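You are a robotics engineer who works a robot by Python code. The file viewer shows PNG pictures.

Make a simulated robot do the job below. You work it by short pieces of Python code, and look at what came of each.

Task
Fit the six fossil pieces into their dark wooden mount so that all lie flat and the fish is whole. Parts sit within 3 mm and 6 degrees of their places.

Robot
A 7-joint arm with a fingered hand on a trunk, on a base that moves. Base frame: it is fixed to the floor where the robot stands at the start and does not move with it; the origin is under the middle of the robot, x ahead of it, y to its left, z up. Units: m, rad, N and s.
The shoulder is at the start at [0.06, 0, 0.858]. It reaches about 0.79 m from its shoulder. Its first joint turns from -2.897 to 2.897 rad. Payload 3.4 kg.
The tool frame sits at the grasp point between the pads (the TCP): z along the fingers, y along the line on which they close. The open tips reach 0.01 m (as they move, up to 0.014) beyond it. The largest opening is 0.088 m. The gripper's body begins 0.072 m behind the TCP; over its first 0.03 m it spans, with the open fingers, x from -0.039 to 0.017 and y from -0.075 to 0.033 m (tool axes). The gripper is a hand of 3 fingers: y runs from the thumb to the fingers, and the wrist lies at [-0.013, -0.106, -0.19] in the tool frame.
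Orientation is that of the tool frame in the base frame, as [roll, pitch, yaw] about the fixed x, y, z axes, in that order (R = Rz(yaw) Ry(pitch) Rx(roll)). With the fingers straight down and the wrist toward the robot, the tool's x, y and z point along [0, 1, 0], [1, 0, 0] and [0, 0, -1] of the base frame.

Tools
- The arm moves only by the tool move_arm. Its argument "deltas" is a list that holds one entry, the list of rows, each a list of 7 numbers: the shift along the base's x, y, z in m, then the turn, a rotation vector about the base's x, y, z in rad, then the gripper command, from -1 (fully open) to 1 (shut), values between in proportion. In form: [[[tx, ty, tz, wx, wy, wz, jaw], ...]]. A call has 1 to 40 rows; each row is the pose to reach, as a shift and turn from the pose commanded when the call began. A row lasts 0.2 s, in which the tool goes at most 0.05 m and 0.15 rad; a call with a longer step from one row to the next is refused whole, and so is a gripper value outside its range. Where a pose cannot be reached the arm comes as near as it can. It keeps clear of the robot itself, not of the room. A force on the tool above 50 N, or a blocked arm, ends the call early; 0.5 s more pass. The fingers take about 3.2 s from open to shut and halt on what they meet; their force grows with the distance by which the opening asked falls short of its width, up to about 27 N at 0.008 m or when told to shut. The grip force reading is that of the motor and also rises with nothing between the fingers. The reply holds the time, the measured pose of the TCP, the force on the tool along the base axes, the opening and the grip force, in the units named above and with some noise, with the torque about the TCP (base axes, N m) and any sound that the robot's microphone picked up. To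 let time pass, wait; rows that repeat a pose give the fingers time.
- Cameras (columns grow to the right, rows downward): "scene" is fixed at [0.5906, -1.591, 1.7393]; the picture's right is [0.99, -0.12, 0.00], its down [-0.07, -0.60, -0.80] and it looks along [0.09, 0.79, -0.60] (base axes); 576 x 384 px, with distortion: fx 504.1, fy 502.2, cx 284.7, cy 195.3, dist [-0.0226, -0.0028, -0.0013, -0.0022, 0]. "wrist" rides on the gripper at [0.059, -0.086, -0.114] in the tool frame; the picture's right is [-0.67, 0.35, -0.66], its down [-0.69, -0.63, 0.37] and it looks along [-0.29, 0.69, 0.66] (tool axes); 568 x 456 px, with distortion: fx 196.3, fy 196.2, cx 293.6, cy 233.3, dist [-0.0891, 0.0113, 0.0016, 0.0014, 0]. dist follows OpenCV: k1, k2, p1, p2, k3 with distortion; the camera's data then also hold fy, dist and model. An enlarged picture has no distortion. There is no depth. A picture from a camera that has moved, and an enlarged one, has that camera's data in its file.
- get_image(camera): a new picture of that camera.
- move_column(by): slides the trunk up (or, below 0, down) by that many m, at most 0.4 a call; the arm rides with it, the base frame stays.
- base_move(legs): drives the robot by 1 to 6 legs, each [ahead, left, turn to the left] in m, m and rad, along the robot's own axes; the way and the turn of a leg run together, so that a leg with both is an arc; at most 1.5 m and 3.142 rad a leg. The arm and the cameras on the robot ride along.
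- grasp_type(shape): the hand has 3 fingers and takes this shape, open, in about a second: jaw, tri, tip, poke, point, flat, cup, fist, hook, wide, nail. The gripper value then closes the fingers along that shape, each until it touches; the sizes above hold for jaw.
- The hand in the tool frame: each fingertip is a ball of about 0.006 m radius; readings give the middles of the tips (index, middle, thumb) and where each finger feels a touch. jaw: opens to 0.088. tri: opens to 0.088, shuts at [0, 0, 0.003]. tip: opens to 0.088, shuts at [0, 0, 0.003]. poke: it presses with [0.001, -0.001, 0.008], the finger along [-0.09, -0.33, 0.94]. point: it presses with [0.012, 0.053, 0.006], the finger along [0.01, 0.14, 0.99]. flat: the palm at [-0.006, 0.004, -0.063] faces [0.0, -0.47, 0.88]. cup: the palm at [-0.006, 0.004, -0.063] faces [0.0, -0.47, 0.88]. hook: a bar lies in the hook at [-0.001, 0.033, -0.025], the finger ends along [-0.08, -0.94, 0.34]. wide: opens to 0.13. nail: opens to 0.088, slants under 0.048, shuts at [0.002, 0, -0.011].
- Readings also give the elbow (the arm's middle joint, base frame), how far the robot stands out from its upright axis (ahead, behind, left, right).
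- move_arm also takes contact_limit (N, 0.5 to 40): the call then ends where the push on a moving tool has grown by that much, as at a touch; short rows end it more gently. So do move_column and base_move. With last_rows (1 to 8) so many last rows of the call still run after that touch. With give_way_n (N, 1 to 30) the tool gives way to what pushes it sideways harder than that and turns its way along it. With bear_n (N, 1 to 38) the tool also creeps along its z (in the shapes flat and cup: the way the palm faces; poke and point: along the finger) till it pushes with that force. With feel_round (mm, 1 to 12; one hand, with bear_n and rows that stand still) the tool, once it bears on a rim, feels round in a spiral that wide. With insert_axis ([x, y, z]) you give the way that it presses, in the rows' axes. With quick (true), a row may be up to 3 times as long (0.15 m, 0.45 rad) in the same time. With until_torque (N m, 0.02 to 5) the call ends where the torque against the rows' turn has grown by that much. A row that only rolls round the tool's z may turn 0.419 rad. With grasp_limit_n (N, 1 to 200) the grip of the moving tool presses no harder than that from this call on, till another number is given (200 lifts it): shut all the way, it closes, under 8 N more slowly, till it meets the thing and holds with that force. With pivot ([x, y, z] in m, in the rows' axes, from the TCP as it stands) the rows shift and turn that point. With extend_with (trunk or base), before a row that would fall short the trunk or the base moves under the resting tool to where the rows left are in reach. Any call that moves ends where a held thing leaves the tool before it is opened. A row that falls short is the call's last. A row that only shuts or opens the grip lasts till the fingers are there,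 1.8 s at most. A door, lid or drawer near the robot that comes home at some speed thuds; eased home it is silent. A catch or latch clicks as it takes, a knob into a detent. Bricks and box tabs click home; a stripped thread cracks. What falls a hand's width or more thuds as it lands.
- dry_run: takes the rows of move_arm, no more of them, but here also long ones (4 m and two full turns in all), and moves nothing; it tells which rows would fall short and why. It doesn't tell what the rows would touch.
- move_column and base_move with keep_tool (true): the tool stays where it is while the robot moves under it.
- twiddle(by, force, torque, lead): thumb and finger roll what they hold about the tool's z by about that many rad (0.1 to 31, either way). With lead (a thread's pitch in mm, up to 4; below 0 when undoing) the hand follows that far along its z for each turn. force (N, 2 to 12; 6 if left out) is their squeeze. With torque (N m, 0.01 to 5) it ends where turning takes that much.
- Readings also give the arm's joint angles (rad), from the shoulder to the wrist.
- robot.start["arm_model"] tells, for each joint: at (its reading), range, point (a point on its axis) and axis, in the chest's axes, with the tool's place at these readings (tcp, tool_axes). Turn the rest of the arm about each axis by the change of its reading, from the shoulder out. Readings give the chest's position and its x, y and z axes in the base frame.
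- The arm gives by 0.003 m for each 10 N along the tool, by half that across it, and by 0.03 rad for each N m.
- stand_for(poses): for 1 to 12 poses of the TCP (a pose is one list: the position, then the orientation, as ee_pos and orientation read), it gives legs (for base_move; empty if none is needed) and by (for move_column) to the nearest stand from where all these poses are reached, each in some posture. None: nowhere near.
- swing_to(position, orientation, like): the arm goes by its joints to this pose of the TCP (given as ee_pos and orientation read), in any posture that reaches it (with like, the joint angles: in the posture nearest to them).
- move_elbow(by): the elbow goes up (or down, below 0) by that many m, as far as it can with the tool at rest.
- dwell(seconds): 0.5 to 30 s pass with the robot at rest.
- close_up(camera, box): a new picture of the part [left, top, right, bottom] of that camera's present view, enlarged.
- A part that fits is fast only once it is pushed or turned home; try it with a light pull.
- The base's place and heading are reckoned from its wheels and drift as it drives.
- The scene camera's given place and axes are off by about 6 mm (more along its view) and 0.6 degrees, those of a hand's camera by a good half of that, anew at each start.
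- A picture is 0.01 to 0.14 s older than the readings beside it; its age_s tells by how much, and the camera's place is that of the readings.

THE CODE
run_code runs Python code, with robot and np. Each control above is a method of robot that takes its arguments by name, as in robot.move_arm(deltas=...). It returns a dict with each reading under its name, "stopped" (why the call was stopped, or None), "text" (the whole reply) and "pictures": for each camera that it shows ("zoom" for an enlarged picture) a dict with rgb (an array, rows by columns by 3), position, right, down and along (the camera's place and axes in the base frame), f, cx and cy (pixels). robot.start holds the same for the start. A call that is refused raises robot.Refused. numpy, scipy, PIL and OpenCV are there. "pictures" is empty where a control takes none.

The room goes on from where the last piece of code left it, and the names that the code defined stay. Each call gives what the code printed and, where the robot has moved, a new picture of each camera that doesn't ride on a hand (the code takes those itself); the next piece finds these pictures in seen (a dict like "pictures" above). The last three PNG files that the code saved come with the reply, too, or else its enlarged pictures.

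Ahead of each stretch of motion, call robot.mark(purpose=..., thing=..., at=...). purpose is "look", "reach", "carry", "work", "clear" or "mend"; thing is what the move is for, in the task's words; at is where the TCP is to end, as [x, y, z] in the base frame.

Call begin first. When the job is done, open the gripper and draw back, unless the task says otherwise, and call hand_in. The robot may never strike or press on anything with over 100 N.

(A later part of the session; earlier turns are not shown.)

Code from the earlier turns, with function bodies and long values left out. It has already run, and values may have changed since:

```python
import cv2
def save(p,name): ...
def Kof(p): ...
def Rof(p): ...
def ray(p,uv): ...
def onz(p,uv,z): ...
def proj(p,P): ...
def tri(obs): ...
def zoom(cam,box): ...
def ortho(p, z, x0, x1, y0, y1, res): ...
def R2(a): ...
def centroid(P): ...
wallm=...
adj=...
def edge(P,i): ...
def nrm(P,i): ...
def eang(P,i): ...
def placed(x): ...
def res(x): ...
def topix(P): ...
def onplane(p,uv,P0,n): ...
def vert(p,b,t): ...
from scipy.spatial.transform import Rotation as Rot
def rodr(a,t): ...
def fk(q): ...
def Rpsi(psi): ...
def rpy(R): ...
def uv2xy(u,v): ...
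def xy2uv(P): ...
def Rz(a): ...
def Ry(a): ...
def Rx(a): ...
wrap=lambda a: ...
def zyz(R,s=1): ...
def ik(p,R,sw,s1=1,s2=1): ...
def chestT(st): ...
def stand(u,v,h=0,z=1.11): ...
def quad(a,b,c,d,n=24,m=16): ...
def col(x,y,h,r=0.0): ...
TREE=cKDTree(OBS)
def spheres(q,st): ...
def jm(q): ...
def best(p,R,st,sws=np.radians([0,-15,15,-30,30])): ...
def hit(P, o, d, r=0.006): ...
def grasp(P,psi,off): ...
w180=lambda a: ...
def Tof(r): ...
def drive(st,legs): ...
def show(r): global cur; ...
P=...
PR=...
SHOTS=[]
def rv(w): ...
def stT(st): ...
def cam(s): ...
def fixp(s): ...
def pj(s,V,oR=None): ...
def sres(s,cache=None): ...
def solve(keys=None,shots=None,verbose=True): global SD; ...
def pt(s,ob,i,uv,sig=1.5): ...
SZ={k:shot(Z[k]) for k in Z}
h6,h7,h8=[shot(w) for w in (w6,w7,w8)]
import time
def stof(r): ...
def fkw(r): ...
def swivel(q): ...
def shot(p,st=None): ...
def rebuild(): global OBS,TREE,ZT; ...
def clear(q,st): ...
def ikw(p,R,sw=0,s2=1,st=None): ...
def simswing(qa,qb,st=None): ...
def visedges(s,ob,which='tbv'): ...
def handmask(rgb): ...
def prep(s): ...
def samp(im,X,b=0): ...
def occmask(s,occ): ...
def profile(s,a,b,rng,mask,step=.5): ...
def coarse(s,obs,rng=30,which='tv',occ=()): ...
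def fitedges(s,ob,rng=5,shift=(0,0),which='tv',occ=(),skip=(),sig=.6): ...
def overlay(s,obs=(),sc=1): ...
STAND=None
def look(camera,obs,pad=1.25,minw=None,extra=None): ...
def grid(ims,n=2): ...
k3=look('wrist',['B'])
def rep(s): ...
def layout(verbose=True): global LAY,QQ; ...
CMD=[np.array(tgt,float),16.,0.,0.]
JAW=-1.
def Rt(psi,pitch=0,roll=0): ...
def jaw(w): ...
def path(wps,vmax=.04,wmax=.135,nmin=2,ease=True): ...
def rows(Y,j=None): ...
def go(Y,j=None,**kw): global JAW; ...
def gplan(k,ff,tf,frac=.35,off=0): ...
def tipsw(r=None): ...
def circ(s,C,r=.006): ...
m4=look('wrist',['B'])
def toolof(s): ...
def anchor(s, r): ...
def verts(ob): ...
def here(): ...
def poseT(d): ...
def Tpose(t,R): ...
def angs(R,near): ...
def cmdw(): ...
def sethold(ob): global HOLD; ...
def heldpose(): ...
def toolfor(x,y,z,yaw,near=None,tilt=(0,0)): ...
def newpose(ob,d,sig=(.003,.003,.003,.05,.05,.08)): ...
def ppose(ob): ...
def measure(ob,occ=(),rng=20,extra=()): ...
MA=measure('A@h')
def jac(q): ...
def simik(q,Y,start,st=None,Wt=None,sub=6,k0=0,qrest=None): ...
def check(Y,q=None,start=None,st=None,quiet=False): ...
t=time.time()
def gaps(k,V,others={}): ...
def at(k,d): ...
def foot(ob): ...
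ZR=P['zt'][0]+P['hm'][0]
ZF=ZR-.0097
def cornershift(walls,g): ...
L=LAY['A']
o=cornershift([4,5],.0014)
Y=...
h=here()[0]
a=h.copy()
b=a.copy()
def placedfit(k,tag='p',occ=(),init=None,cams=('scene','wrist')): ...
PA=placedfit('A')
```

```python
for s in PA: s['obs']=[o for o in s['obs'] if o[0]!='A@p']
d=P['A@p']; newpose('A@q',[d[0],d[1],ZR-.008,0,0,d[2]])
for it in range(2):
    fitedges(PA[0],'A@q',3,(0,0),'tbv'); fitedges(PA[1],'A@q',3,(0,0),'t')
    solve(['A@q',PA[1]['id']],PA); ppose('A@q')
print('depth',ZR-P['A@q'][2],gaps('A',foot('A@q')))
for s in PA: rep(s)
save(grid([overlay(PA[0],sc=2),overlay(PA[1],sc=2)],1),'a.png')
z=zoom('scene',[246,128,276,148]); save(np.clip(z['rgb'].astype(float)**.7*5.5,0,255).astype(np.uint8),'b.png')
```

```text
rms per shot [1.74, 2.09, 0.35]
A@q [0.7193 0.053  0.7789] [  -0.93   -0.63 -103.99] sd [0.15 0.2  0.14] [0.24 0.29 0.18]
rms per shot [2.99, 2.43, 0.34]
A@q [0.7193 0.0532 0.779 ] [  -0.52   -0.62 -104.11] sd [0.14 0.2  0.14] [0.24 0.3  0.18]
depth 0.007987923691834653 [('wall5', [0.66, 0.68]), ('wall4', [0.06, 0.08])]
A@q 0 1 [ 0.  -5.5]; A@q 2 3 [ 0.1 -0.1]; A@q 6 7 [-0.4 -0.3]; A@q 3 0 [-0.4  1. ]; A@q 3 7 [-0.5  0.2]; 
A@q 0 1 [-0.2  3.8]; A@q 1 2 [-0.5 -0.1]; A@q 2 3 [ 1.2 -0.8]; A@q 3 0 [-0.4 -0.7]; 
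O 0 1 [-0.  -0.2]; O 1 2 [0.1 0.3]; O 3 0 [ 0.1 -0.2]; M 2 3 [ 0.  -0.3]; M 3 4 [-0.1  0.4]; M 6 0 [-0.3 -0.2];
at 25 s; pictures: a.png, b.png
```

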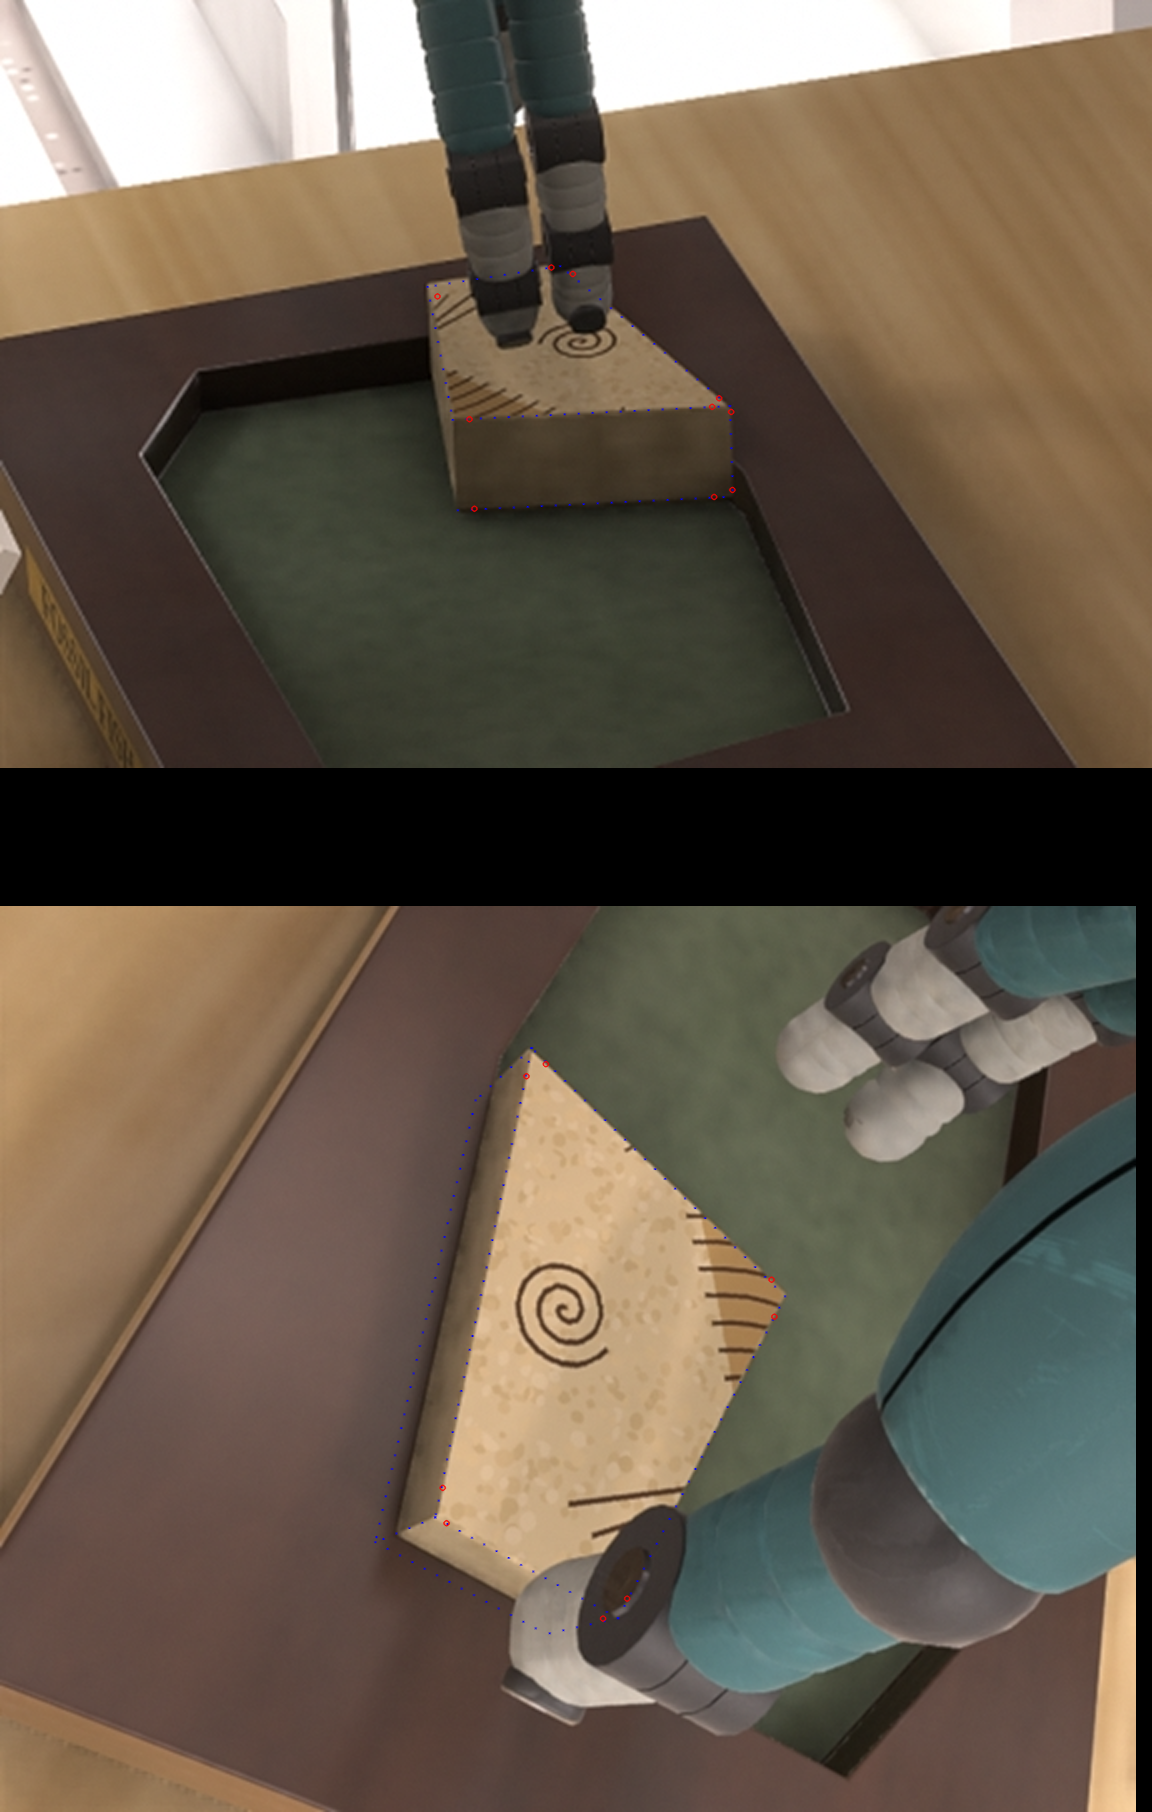

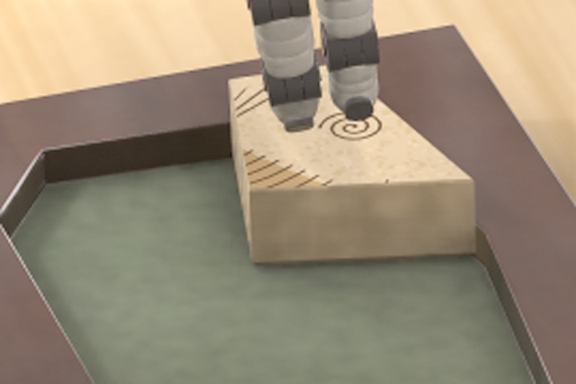

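```python
from scipy.ndimage import binary_fill_holes
def handmask(rgb):
    im=cv2.GaussianBlur(rgb,(0,0),1.2).astype(float); r,g,b=im[...,0],im[...,1],im[...,2]
    m=((b>r*1.1)&(g>r*1.1))|((b>0.82*r)&(g>0.86*r)&(b>0.92*g))
    m=cv2.morphologyEx(m.astype(np.uint8),cv2.MORPH_OPEN,np.ones((4,4),np.uint8))
    m=cv2.morphologyEx(m,cv2.MORPH_CLOSE,cv2.getStructuringElement(cv2.MORPH_ELLIPSE,(15,15)))
    n,lab,stt,_=cv2.connectedComponentsWithStats(1-m)
    for i in range(1,n):
        if stt[i,4]<1500: m[lab==i]=1
    return cv2.dilate(m,np.ones((11,11),np.uint8))
P['dm'][:]=.008; PR['dm']=(np.array([.008]),np.array([.0001])); SZ['M']['obs']=[o for o in SZ['M']['obs'] if not(o[0]=='M' and o[1]>=7)]
for s in PA[:2]:
    s['mask']=handmask(s['p']['rgb']); s['obs']=[o for o in s['obs'] if o[0]!='A@q']
P['A@p']=P['A@q'][[0,1,5]]; del P['A@q']
fitedges(PA[0],'A@p',3,(0,0),'tbv',skip=[(0,1)]); fitedges(PA[1],'A@p',3,(0,0),'t')
solve(); layout(); ZR=P['zt'][0]+P['hm'][0]; ZF=ZR-.008; print(gaps('A',foot('A@p')),P['zt'],ZR)
def trial(wps_list,q=None,start=None,st=None):
    sv=[CMD[0].copy(),*CMD[1:]]; q=cur['joint angles'] if q is None else q
    if start is not None: CMD[:]=[np.array(start[:3],float),*start[3:]]
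    try:
        for wps in wps_list:
            Y=path(wps); qs,_=check(Y,q,st=st); q=qs[-1]; CMD[:]=[Y[-1,:3].copy(),*Y[-1,3:]]
    finally: CMD[:]=sv
    return q
def placeof(k,c): return (c-centroid(P[k]))@R2(LAY[k][2]).T+LAY[k][:2]
for ff,tf,turn in ((0,3,360),(3,0,0)):
    c,psi,w=gplan('B',ff,tf,.4,0); pp=placeof('B',c); psp=psi+w180(np.degrees(LAY['B'][2]))+turn; print(pp,psp)
    trial([[[*c,.87,psi],[*c,.82,psi]],[[*c,.778,psi]],[[*c,.86,psi],[pp[0]+.03,pp[1]-.03,.88,psp],[*pp,.825,psp]],[[*pp,.798,psp]]])
```

```text
rms per shot [0.61, 1.23, 0.54, 0.63, 0.54, 0.36, 0.73, 0.16, 0.1, 0.22, 0.5, 0.45, 0.48, 0.07, 0.09, 0.39, 0.44, 0.59, 0.64, 0.57, 0.7, 0.74, 0.47, 0.72, 2.13, 0.62, 1.48, 1.4, 0.32, 0.64, 0.54, 0.51, 1.35, 1.29, 0.76, 0.5, 0.68, 0.67, 1.94, 0.39]
wall gap, seam [0.372 1.166] [-0.2 -0.1 -0.   0.1  0.1 -0.   0.3 -0.  -0.1 -0.1 -0.1 -0.1  0.4 -0.   0.1  0.2 -0.5 -0.1  0.2  0.3 -0.  -0.  -0.2  0.1 -0.2 -0.1 -0.   0.1 -0.2  0.   0.1
  0.1  0.2 -0.  -0.2  0.   0.2  0.  -0.1  0. ]
{'A': ([0.7188, 0.0534], -103.9), 'B': ([0.6705, 0.0515], -162.4), 'C': ([0.671, -0.0024], -86.8), 'D': ([0.692, -0.0583], 124.0), 'E': ([0.7223, 0.0027], 8.5), 'F': ([0.7393, -0.0452], -166.2)}
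[('wall5', [0.29, 0.19]), ('wall4', [0.04, 0.1])] [0.7612] 0.787125335455452
B psi -103.1 centre [ 0.8076 -0.2512] width 0.0527 [(4, 0, np.float64(12.9)), (4, 0, np.float64(18.6)), (-7, 3, np.float64(21.5))]
[0.6705 0.0521] 94.58456088764592
10 rows; swivel [-63, -63, -63, -63, -63, -63, -64, -64, -65, -65]
 clear [47, 43, 41, 45, 52, 58, 63, 63, 51, 41] jm 0.57 minq4 1.01 maxdq 0.10 end [-0.56  1.49 -1.1   1.12  0.58  1.21  1.75] tcp clear 0.113
3 rows; swivel [-65, -65, -65]
 clear [35, 22, 16] jm 0.47 minq4 1.04 maxdq 0.05 end [-0.52  1.59 -1.06  1.04  0.6   1.19  1.8 ] tcp clear 0.113
28 rows; swivel [-65, -64, -63, -61, -59, -56, -53, -49, -45, -41, -35, -30, -24, -18, -13, -8, -3, 2, 8, 15, 24, 35, 44, 53, 59, 64, 67, 67]
 clear [27, 48, 60, 65, 68, 70, 70, 70, 68, 65, 62, 59, 53, 49, 46, 45, 45, 47, 51, 55, 56, 56, 57, 60, 65, 66, 58, 52] jm 0.48 minq4 1.09 maxdq 0.21 end [ 0.57  1.4   1.14  1.7  -0.98  0.57 -0.73] tcp clear 0.111
2 rows; swivel [67, 68]
 clear [46, 39] jm 0.61 minq4 1.67 maxdq 0.03 end [ 0.55  1.45  1.1   1.67 -1.01  0.54 -0.75] tcp clear 0.103
B psi 74.8 centre [ 0.8075 -0.2513] width 0.0524 [(-4, 3, np.float64(17.7)), (-4, 3, np.float64(20.2)), (7, 0, np.float64(19.2))]
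[0.6705 0.0522] -87.58829390130637
23 rows; swivel [-63, -62, -61, -60, -57, -54, -50, -44, -37, -29, -21, -14, -6, 1, 10, 23, 40, 54, 63, 70, 75, 77, 78]
 clear [51, 50, 44, 38, 31, 28, 31, 36, 41, 45, 48, 52, 56, 59, 63, 65, 60, 50, 39, 28, 21, 16, 11] jm 0.46 minq4 1.03 maxdq 0.33 end [ 1.1   1.6   1.28  1.28 -0.88  0.98 -1.24] tcp clear 0.113
3 rows; swivel [78, 79, 79]
 clear [4, -6, -10] jm 0.37 minq4 1.20 maxdq 0.04 end [ 1.07  1.69  1.25  1.2  -0.9   0.95 -1.3 ] tcp clear 0.113
24 rows; swivel [79, 76, 72, 66, 57, 45, 28, 12, 2, -6, -13, -21, -28, -35, -42, -47, -51, -54, -57, -58, -59, -60, -60, -60]
 clear [-4, 7, 18, 32, 45, 57, 64, 62, 56, 52, 50, 49, 50, 51, 50, 49, 47, 46, 49, 53, 57, 59, 57, 55] jm 0.41 minq4 1.06 maxdq 0.37 end [-1.19  1.46 -1.02  1.06  0.58  1.46  2.1 ] tcp clear 0.111
2 rows; swivel [-60, -60]
 clear [50, 44] jm 0.54 minq4 1.01 maxdq 0.03 end [-1.16  1.52 -1.    1.01  0.6   1.43  2.13] tcp clear 0.103
at 25 s; pictures: none, as the robot has not moved
```

```python
c,psi,w=gplan('B',0,3,.4,0); pp=placeof('B',c); psp=psi+w180(np.degrees(LAY['B'][2]))+360
for sw in (-50,-35,-20):
    q=ikw(CMD[0],Rt(*CMD[1:]),sw); print('---',sw,'elbow z rise',fk(q)[2][3][2]-fk(np.array(cur['joint angles']))[2][3][2])
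    trial([[[*c,.87,psi],[*c,.82,psi]],[[*c,.778,psi]],[[*c,.86,psi],[pp[0]+.03,pp[1]-.03,.88,psp],[*pp,.825,psp]],[[*pp,.798,psp]]],q)
```

```text
B psi -103.1 centre [ 0.8076 -0.2512] width 0.0527 [(4, 0, np.float64(12.9)), (4, 0, np.float64(18.6)), (-7, 3, np.float64(21.5))]
--- -50 elbow z rise 0.018385929849982927
10 rows; swivel [-50, -50, -50, -50, -50, -51, -51, -52, -52, -53]
 clear [55, 53, 56, 63, 72, 79, 84, 85, 71, 61] jm 0.66 minq4 1.01 maxdq 0.10 end [-0.49  1.39 -0.92  1.12  0.36  1.17  1.84] tcp clear 0.113
3 rows; swivel [-53, -53, -53]
 clear [54, 40, 33] jm 0.56 minq4 1.04 maxdq 0.05 end [-0.45  1.5  -0.89  1.04  0.38  1.14  1.89] tcp clear 0.113
28 rows; swivel [-53, -52, -51, -49, -47, -45, -43, -41, -38, -35, -32, -28, -24, -20, -16, -12, -7, -3, 2, 7, 11, 10, 9, 8, 8, 8, 9, 10]
 clear [46, 69, 80, 84, 84, 83, 81, 77, 73, 68, 63, 59, 53, 48, 46, 45, 45, 47, 51, 55, 56, 56, 57, 60, 65, 71, 68, 61] jm 0.48 minq4 1.09 maxdq 0.36 end [-0.11  0.88  0.22  1.71 -2.2  -0.55  1.08] tcp clear 0.111
2 rows; swivel [11, 11]
 clear [57, 53] jm 0.68 minq4 1.67 maxdq 0.04 end [-0.09  0.96  0.23  1.67 -2.18 -0.52  1.02] tcp clear 0.103
--- -35 elbow z rise 0.03564494553570962
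10 rows; swivel [-35, -35, -35, -36, -36, -37, -37, -38, -39, -39]
 clear [62, 64, 70, 80, 89, 96, 96, 88, 82, 76] jm 0.67 minq4 1.01 maxdq 0.10 end [-0.4   1.29 -0.7   1.12  0.1   1.14  1.97] tcp clear 0.113
3 rows; swivel [-39, -40, -40]
 clear [74, 59, 51] jm 0.65 minq4 1.04 maxdq 0.06 end [-0.36  1.41 -0.67  1.04  0.12  1.11  2.01] tcp clear 0.113
28 rows; swivel [-39, -39, -37, -36, -35, -34, -33, -31, -30, -29, -28, -26, -24, -22, -20, -17, -15, -13, -12, -11, -11, -11, -12, -12, -12, -12, -12, -11]
 clear [64, 79, 81, 85, 91, 93, 89, 83, 76, 71, 65, 59, 53, 48, 46, 45, 45, 47, 51, 55, 56, 56, 57, 60, 65, 71, 68, 61] jm 0.48 minq4 1.09 maxdq 0.14 end [-0.49  0.88 -0.25  1.71 -1.8  -0.79  0.91] tcp clear 0.111
2 rows; swivel [-11, -11]
 clear [57, 53] jm 0.88 minq4 1.67 maxdq 0.04 end [-0.47  0.96 -0.22  1.67 -1.75 -0.77  0.85] tcp clear 0.103
--- -20 elbow z rise 0.04743057608225045
10 rows; swivel [-20, -20, -21, -21, -22, -23, -24, -24, -25, -26]
 clear [68, 73, 83, 93, 102, 105, 96, 88, 82, 76] jm 0.55 minq4 1.01 maxdq 0.09 end [-0.28  1.22 -0.47  1.12 -0.15  1.14  2.09] tcp clear 0.113
3 rows; swivel [-26, -26, -26]
 clear [75, 72, 64] jm 0.72 minq4 1.04 maxdq 0.06 end [-0.25  1.34 -0.45  1.04 -0.14  1.12  2.13] tcp clear 0.113
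28 rows; swivel [-26, -25, -24, -24, -23, -22, -22, -22, -22, -22, -22, -23, -25, -26, -27, -27, -27, -27, -27, -28, -28, -28, -28, -29, -29, -29, -29, -29]
 clear [76, 79, 81, 85, 91, 99, 94, 87, 80, 72, 66, 59, 53, 48, 46, 45, 45, 47, 51, 55, 56, 56, 57, 60, 65, 71, 68, 61] jm 0.48 minq4 1.09 maxdq 0.13 end [-0.77  0.98 -0.6   1.71 -1.56 -1.    0.88] tcp clear 0.111
2 rows; swivel [-29, -29]
 clear [56, 50] jm 0.88 minq4 1.67 maxdq 0.04 end [-0.75  1.06 -0.56  1.67 -1.51 -0.98  0.83] tcp clear 0.103
at 25 s; pictures: none, as the robot has not moved
```

```python
robot.mark(purpose='reach',thing='fossil piece with the tail',at=[float(c[0]),float(c[1]),0.778])
show(robot.move_elbow(by=0.036)); print('swivel',np.degrees(swivel(np.array(cur['joint angles']))))
Y=path([[*(c+[-.01,.04]),.86,psi],[*c,.818,psi]]); qs,cl=check(Y)
if cl.min()>.04:
    go(Y,jaw(.070))
def pickfit(k,rng=25,mount=False):
    s=look('wrist',[k],1.3); anchor(s,cur); sh=coarse(s,[k],rng,'t'); print('shift',sh); fitedges(s,k,6,sh,'t'); return s
sB=pickfit('B'); sB['obs']=[o for o in sB['obs'] if (o[1],o[2])!=(4,5)]; solve(); rep(sB)
save(overlay(sB,sc=2),'a.png'); save(cv2.resize(sB['p']['rgb'],None,fx=2,fy=2,interpolation=cv2.INTER_CUBIC),'b.png'); print(toolof(sB)[0],CMD); gplan('B',0,3,.4,0)
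```

```text
time_s: 25.7
ee_pos: [0.7156, 0.0572, 0.8353]
orientation: [-3.116, -0.126, 0.038]
ft_force: [0.6, -0.5, -0.6]
moment: [0.01, -0.02, 0.0]
gripper_width: 0.0705
grasp_force: 0.0
shape: jaw
fingertips: [[0.0051, 0.0408, 0.0032], [-0.009, 0.04, 0.0026], [-0.0003, -0.042, 0.003]]
joint angles: [-0.995, 1.344, -0.724, 0.944, 0.201, 1.358, 2.307]
elbow: [0.4406, -0.0092, 1.1505]
trunk travel left (down, up): [-0.587, 0.003]
robot x, y, heading: [0.2598, -0.2488, 0.175]
stands out: [0.579, 0.277, 0.387, 0.269]
chest position: [0.2576, -0.2467, 1.1127]
chest axes: [[0.9852, 0.1715, 0.0001], [-0.1715, 0.9852, -0.0013], [-0.0003, 0.0012, 1.0]]
swivel -40.7995010423242
10 rows; swivel [-41, -41, -41, -41, -42, -42, -43, -44, -44, -45]
 clear [59, 60, 64, 72, 80, 87, 91, 87, 80, 72] jm 0.68 minq4 1.01 maxdq 0.09 end [-0.44  1.33 -0.79  1.12  0.21  1.15  1.92] tcp clear 0.113
time_s: 28.1
ee_pos: [0.8084, -0.2503, 0.8173]
orientation: [-3.136, 0.002, -0.227]
ft_force: [0.0, -0.2, -0.4]
moment: [0.0, 0.01, -0.04]
gripper_width: 0.0705
grasp_force: 0.1
shape: jaw
fingertips: [[0.0051, 0.0408, 0.0032], [-0.0095, 0.0417, 0.0029], [-0.0003, -0.042, 0.003]]
joint angles: [-0.421, 1.333, -0.766, 1.103, 0.194, 1.148, 1.925]
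elbow: [0.543, -0.1133, 1.1503]
joints allow a turn about the tool's z of: [0.524, -2.094]
trunk travel left (down, up): [-0.587, 0.003]
robot x, y, heading: [0.2598, -0.2488, 0.175]
stands out: [0.657, 0.277, 0.265, 0.269]
chest position: [0.257, -0.248, 1.1121]
chest axes: [[0.9852, 0.1715, -0.0001], [-0.1715, 0.9852, -0.0007], [0.0, 0.0007, 1.0]]
err mm [ 0.8  0.9 -0.7] deg [0.34 0.04 0.05] swivel -43 clear 0.071
shift [-2.  2.]
rms per shot [0.6, 1.28, 0.54, 0.63, 0.54, 0.36, 0.73, 0.17, 0.1, 0.23, 0.51, 0.45, 0.56, 0.06, 0.1, 0.41, 0.43, 0.6, 0.83, 0.55, 0.7, 0.63, 0.54, 0.74, 2.12, 0.65, 1.49, 1.39, 0.3, 0.64, 0.55, 0.52, 1.34, 1.3, 0.76, 0.51, 0.68, 0.67, 1.92, 0.4, 2.56]
B 0 1 [0.1 0.6]; B 1 2 [-0.1 -0.1]; B 2 3 [-0.1 -0.2]; B 3 4 [-0.2  0.8]; B 5 0 [-7.6 -0.2]; 
[ 0.8091 -0.2497  0.8167] [array([ 0.8076, -0.2512,  0.818 ]), np.float64(-103.05515524255668), np.float64(0.0), np.float64(0.0)]
B psi -103.2 centre [ 0.8077 -0.2511] width 0.0529 [(4, 0, np.float64(12.9)), (4, 0, np.float64(18.4)), (-7, 3, np.float64(21.5))]
at 28 s; pictures: scene, a.png, b.png
```

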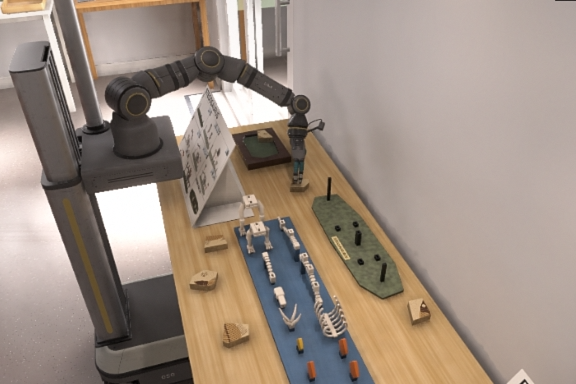

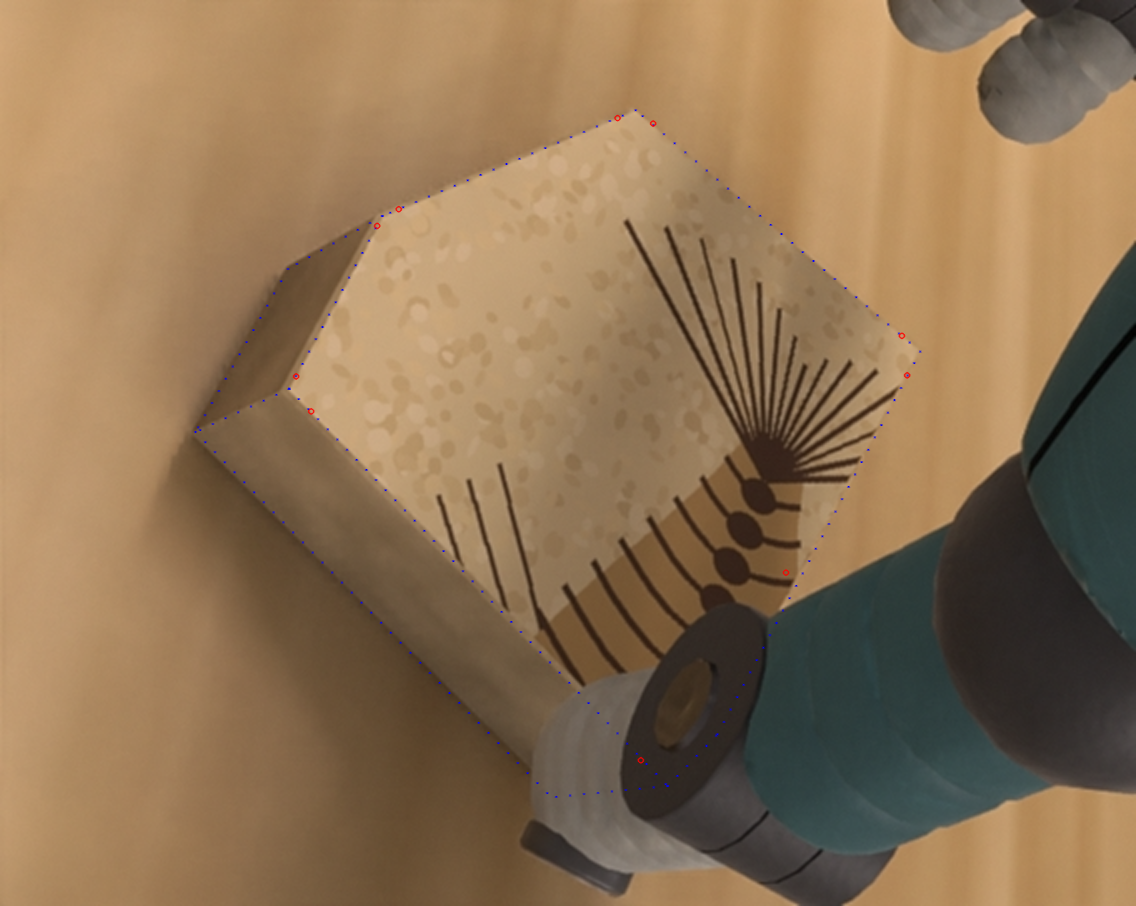

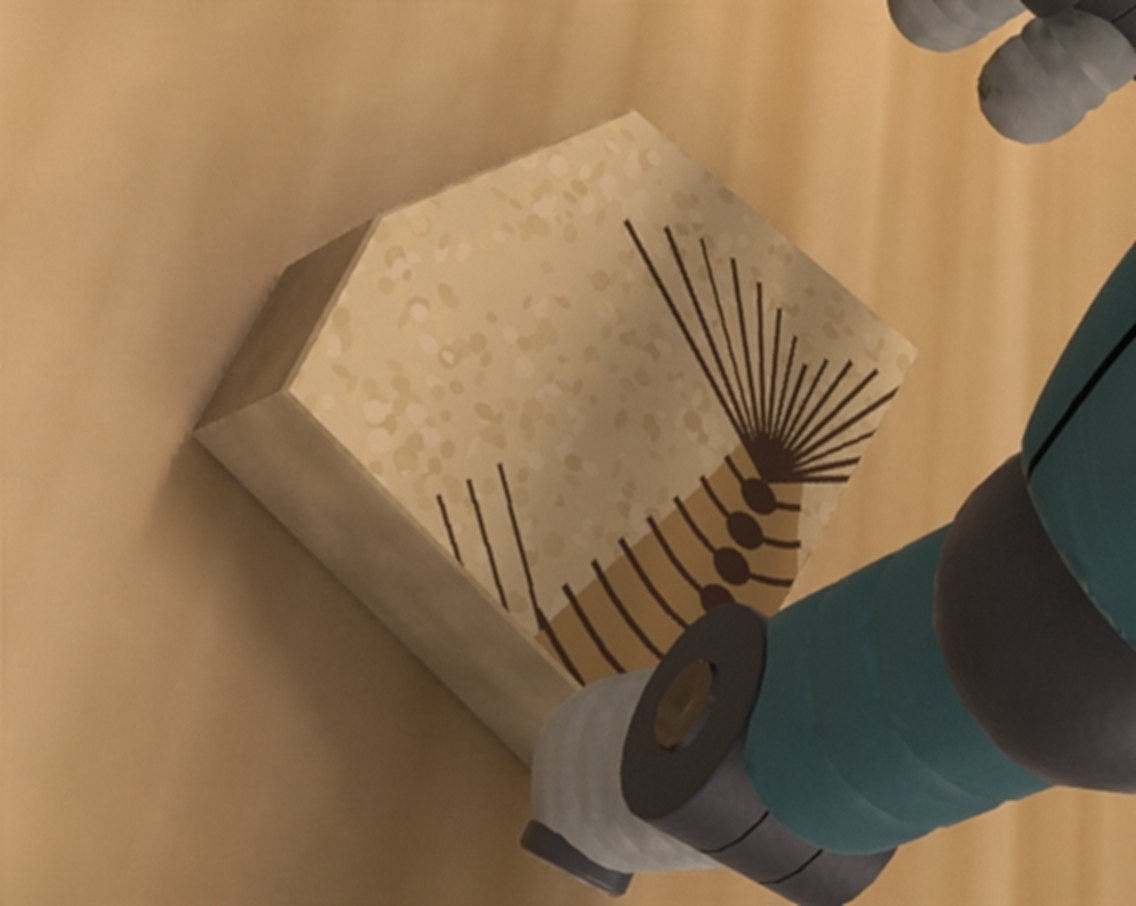

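```python
def prune(shots=None,lim=2.2):
    for s in shots or SHOTS:
        s['obs']=[o for o in s['obs'] if o[2] is None or np.abs(np.array(sres({**s,'obs':[o]}))*o[4]).max()<lim]
prune()
_look=look
def look(camera,obs,*a,**k):
    s=_look(camera,obs,*a,**k); prep(s); t=np.array(cur['fingertips'])
    if camera=='wrist': p,R=toolof(s)
    else: p,R=Tof(cur); Rs,ts=stT(STAND); p,R=Rs@p+ts,Rs@R
    sph=[(t[2],.0072),(t[2]+[0,0,-.019],.0098),(t[2]+[0,0,-.045],.011),(t[0],.006),(t[1],.006),(t[0]+[0,.006,-.008],.0075),(t[1]+[0,.008,-.009],.008)]
    U=np.random.RandomState(0).randn(200,3); U/=np.linalg.norm(U,axis=1,keepdims=True)
    for c_,r_ in sph: cv2.fillConvexPoly(s['mask'],cv2.convexHull(np.clip(pj(s,p+R@c_+U*r_),-5000,5000).round().astype(np.int32)),1)
    return s
solve(verbose=False); c,psi,w=gplan('B',0,3,.4,0); e=(toolof(sB)[0]-CMD[0])*.6
Y=path([[*(c-e[:2]),.778-e[2],psi]],vmax=.016); Y=np.vstack([Y,Y[-1:],Y[-1:]])
go(Y,np.r_[[JAW]*(len(Y)-1),1.],grasp_limit_n=10)
def gripfit(k):
    ob=k+'@g'; newpose(ob,[*centroid(P[k]),P['zt'][0],0,0,0],(.003,.003,.0005,.02,.02,.08))
    a=look('wrist',[k],1.35); anchor(a,cur); b=look('scene',[k],1.6)
    for s in (a,b): fitedges(s,ob,7,coarse(s,[ob],15,'t'),'t')
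    solve([ob,a['id']],[a,b],False)
    for s in (a,b): fitedges(s,ob,3,(0,0),'t')
    solve([ob,a['id']],[a,b]); ppose(ob); print(centroid(P[k]),'tool',toolof(a)[0]); sethold(ob); prune([a,b])
    save(grid([overlay(a,[ob]),overlay(b,[ob])]),'a.png'); return a,b
GB=gripfit('B')
```

```text
B psi -103.2 centre [ 0.8078 -0.2511] width 0.0529 [(4, 0, np.float64(12.9)), (4, 0, np.float64(18.4)), (-7, 3, np.float64(21.5))]
time_s: 31.2
ee_pos: [0.8096, -0.2497, 0.7788]
orientation: [-3.137, 0.0, -0.226]
ft_force: [0.0, 0.6, 0.0]
mean force: [0.02, -0.13, -0.02]
moment: [0.01, 0.02, 0.02]
gripper_width: 0.0479
grasp_force: 10.0
shape: jaw
fingertips: [[0.0053, 0.0295, 0.003], [-0.0095, 0.0304, 0.0029], [-0.0004, -0.0309, 0.0034]]
touch: [[0.0049, 0.0255, 0.0027], [-0.009, 0.0263, 0.0034], [-0.0003, -0.0269, 0.0031]]
joint angles: [-0.391, 1.429, -0.742, 1.03, 0.208, 1.122, 1.963]
elbow: [0.5491, -0.1192, 1.1241]
joints allow a turn about the tool's z of: [0.349, -3.665]
trunk travel left (down, up): [-0.587, 0.003]
robot x, y, heading: [0.2598, -0.2488, 0.175]
stands out: [0.657, 0.277, 0.265, 0.269]
chest position: [0.257, -0.248, 1.1121]
chest axes: [[0.9852, 0.1715, -0.0002], [-0.1715, 0.9852, -0.0007], [0.0001, 0.0007, 1.0]]
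err mm [ 2.7  2.2 -0.1] deg [ 0.26 -0.06  0.29] swivel -44 clear 0.045
rms per shot [1.22, 0.44]
B@g [ 0.808  -0.248   0.7614] [ 1.03  1.13 -0.93] sd [0.15 0.43 0.29] [0.33 0.32 0.2 ]
[ 0.8079 -0.2505] tool [ 0.8085 -0.2496  0.7789]
at 31 s; pictures: scene, a.png
```

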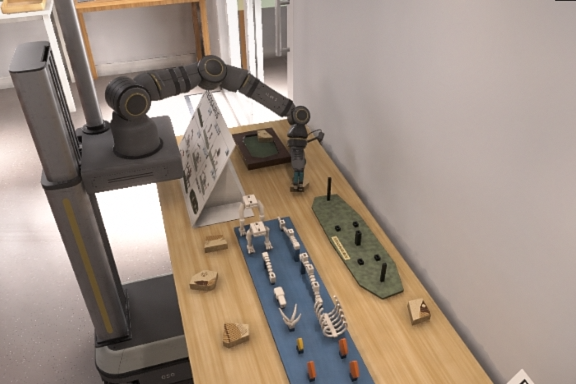

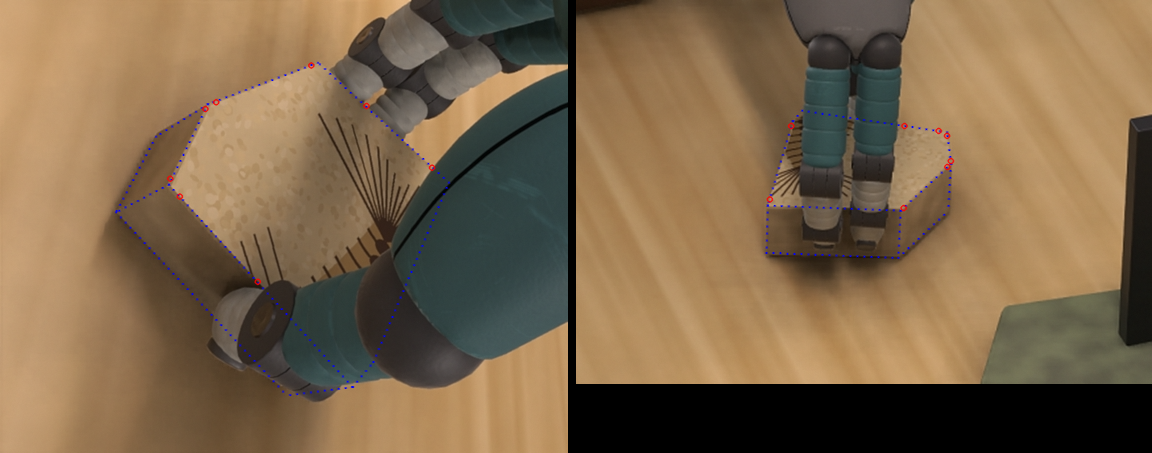

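```python
L=LAY['B']; e=toolfor(L[0]-.0025,L[1]-.001,ZF+.026,L[2],95,tilt=P['B@g'][3:5]*.5); print(np.round(e,4))
Y=path([[*CMD[0][:2],.855,*CMD[1:]],[e[0]+.02,e[1]-.02,.875,*e[3:]],e],wmax=.145); qs,cl=check(Y); dr=robot.dry_run(deltas=rows(Y))['text']; print(dr); print(np.round(Y[-7:],3))
if cl.min()>.035 and dr.startswith('every'):
    robot.mark(purpose='carry',thing='fossil piece with the tail',at=[float(e[0]),float(e[1]),0.798]); go(Y)
    MB=measure('B@h',['A@p'])
    for s in MB: rep(s)
    print(gaps('B',foot('B@h'),{'A':foot('A@p')}))
```

```text
[ 0.6684  0.0543  0.8227 95.3143 -1.3103 -1.8526]
27 rows; swivel [-44, -43, -42, -40, -39, -37, -36, -35, -33, -31, -29, -27, -25, -22, -20, -17, -15, -13, -12, -12, -12, -12, -12, -13, -13, -13, -13]
 clear [59, 80, 83, 88, 89, 85, 79, 73, 66, 59, 53, 47, 41, 37, 35, 35, 36, 40, 45, 52, 53, 55, 58, 64, 70, 69, 63] jm 0.45 minq4 1.09 maxdq 0.15 end [-0.5   0.91 -0.27  1.67 -1.79 -0.85  0.92] tcp clear 0.109
would fall short: row 24, 25, 26, 27 (row 24: joint 6, 7 at its end (1 is at the shoulder); short by 0.006 m and 2.199 rad; another posture of the arm reaches the last pose; with extend_with the robot looks for a place from which the rows are in reach)
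fingertips at the last pose, as now bent (base frame): [[0.661, 0.083, 0.821], [0.675, 0.086, 0.821], [0.672, 0.024, 0.82]]
[[ 0.709 -0.02   0.864 55.812 -1.05  -1.484]
 [ 0.703 -0.007  0.862 63.817 -1.102 -1.559]
 [ 0.697  0.006  0.859 71.816 -1.155 -1.633]
 [ 0.69   0.019  0.854 79.799 -1.208 -1.708]
 [ 0.682  0.034  0.847 87.737 -1.26  -1.782]
 [ 0.674  0.047  0.835 93.795 -1.3   -1.838]
 [ 0.668  0.054  0.823 95.314 -1.31  -1.853]]
at 31 s; pictures: scene
```

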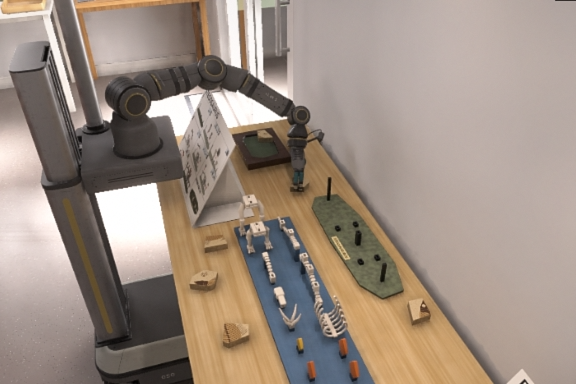

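```python
def rows(Y,j=None):
    R0=Rt(*CMD[1:]); j=JAW if j is None else j; js=np.full(len(Y),j) if np.isscalar(j) else j; out=[]; prev=np.zeros(3)
    for y,jj in zip(Y,js):
        w=Rot.from_matrix(Rt(*y[3:])@R0.T).as_rotvec(); n=np.linalg.norm(w)
        if n>1:
            alt=w/n*(n-2*np.pi)
            if np.linalg.norm(alt-prev)<np.linalg.norm(w-prev): w=alt
        prev=w; out.append([float(x) for x in (*(y[:3]-CMD[0]),*w,jj)])
    return [out]
Y=path([[*CMD[0][:2],.855,*CMD[1:]],[e[0]+.045,e[1]-.015,.875,*e[3:]],e],wmax=.145); qs,cl=check(Y); dr=robot.dry_run(deltas=rows(Y))['text']; print(dr); print(np.round(Y[-5:],3))
if cl.min()>.035 and dr.startswith('every'):
    robot.mark(purpose='carry',thing='fossil piece with the tail',at=[float(e[0]),float(e[1]),0.798]); go(Y)
    MB=measure('B@h',['A@p'])
    for s in MB: rep(s)
    print(gaps('B',foot('B@h'),{'A':foot('A@p')}))
```

```text
27 rows; swivel [-44, -43, -42, -40, -39, -38, -36, -34, -33, -31, -29, -26, -24, -21, -17, -14, -11, -8, -7, -6, -6, -7, -7, -7, -7, -7, -6]
 clear [59, 80, 82, 86, 90, 87, 82, 76, 71, 66, 60, 56, 52, 49, 48, 49, 51, 56, 61, 68, 67, 69, 72, 77, 81, 73, 63] jm 0.52 minq4 1.09 maxdq 0.18 end [-0.39  0.89 -0.13  1.67 -1.9  -0.77  0.95] tcp clear 0.109
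every row is in reach
fingertips at the last pose, as now bent (base frame): [[0.661, 0.083, 0.821], [0.675, 0.086, 0.821], [0.672, 0.024, 0.82]]
[[ 0.712  0.01   0.859 72.407 -1.159 -1.639]
 [ 0.704  0.023  0.854 80.407 -1.212 -1.714]
 [ 0.692  0.037  0.846 88.334 -1.264 -1.788]
 [ 0.678  0.049  0.833 94.134 -1.303 -1.842]
 [ 0.668  0.054  0.823 95.314 -1.31  -1.853]]
time_s: 37.1
ee_pos: [0.6704, 0.0556, 0.8227]
orientation: [3.121, -0.028, -3.047]
ft_force: [0.3, -0.2, -1.1]
moment: [0.02, -0.03, 0.0]
gripper_width: 0.0466
grasp_force: 10.1
shape: jaw
fingertips: [[0.0053, 0.0295, 0.003], [-0.0095, 0.0304, 0.0029], [0.0004, -0.0312, 0.0025]]
touch: [[0.005, 0.0246, 0.0027], [-0.0102, 0.0263, 0.003], [-0.0009, -0.0274, 0.0023]]
joint angles: [-0.358, 0.897, -0.098, 1.658, -1.927, -0.756, 0.965]
elbow: [0.5134, -0.1281, 1.2496]
joints allow a turn about the tool's z of: [4.014, -1.745]
trunk travel left (down, up): [-0.587, 0.003]
robot x, y, heading: [0.2598, -0.2488, 0.175]
stands out: [0.523, 0.277, 0.285, 0.269]
chest position: [0.2568, -0.2478, 1.1122]
chest axes: [[0.9852, 0.1714, 0.0], [-0.1714, 0.9852, -0.0009], [-0.0001, 0.0009, 1.0]]
err mm [ 2.   1.3 -0. ] deg [-0.11 -0.26  0.07] swivel -4 clear 0.066
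mount shift [0. 0.]
mount shift [0. 0.]
piece shift [-20.  15.]
piece shift [ 8. -5.]
rms per shot [43.14, 0.36, 0.52, 0.9]
rms per shot [0.86, 0.39, 0.52, 1.48]
B@h [0.6708 0.0546 0.8049] [   0.9     2.01 -161.94] sd [0.11 0.35 0.31] [0.37 0.26 0.18]
expected [0.668  0.0505 0.8051] [   0.52    0.57 -162.36]
B@h 1 2 [ 0.  -0.1]; B@h 2 3 [0.5 1.3]; B@h 8 9 [-0.1  0.8]; B@h 2 8 [-0.1  0.8]; B@h 3 4 [ 0.1 -0.6]; B@h 9 10 [-0.  -0.9]; B@h 3 9 [-1.1 -0.1]; M 0 1 [-0.6 -0.5]; O 2 3 [0.3 0.3]; O 3 0 [-0.  -0.2]; 
O 2 3 [-0.1 -0.2]; O 3 0 [-0.2 -0.2]; M 0 1 [-0.   0.5]; M 3 4 [-0.1 -0.3]; 
O 0 1 [-0.3 -0.9]; O 1 2 [-0.2 -0.3]; O 2 3 [-0.1  0.3]; O 3 0 [0.2 0.2]; M 0 1 [-0.2 -0.3]; M 1 2 [-0.3 -0.1]; M 2 3 [-0.4 -0.2]; M 3 4 [-0.1  0.1]; 
B@h 1 2 [-0.2 -0.6]; B@h 2 3 [-2.4 -1.1]; B@h 8 9 [-0.1  0.4]; B@h 2 8 [0.1 0.7]; B@h 3 4 [-0.  -0.8]; B@h 9 10 [2.  2.1]; B@h 3 9 [0.3 0.3]; B@h 5 0 [0.3 1.3]; 
[('wall0', [1.33, 1.58]), ('wall6', [-1.23, -0.64]), ('wall5', [-2.69, -2.47]), ('A', [1.05, 1.64])]
at 37 s; pictures: scene, a.png, b.png
```

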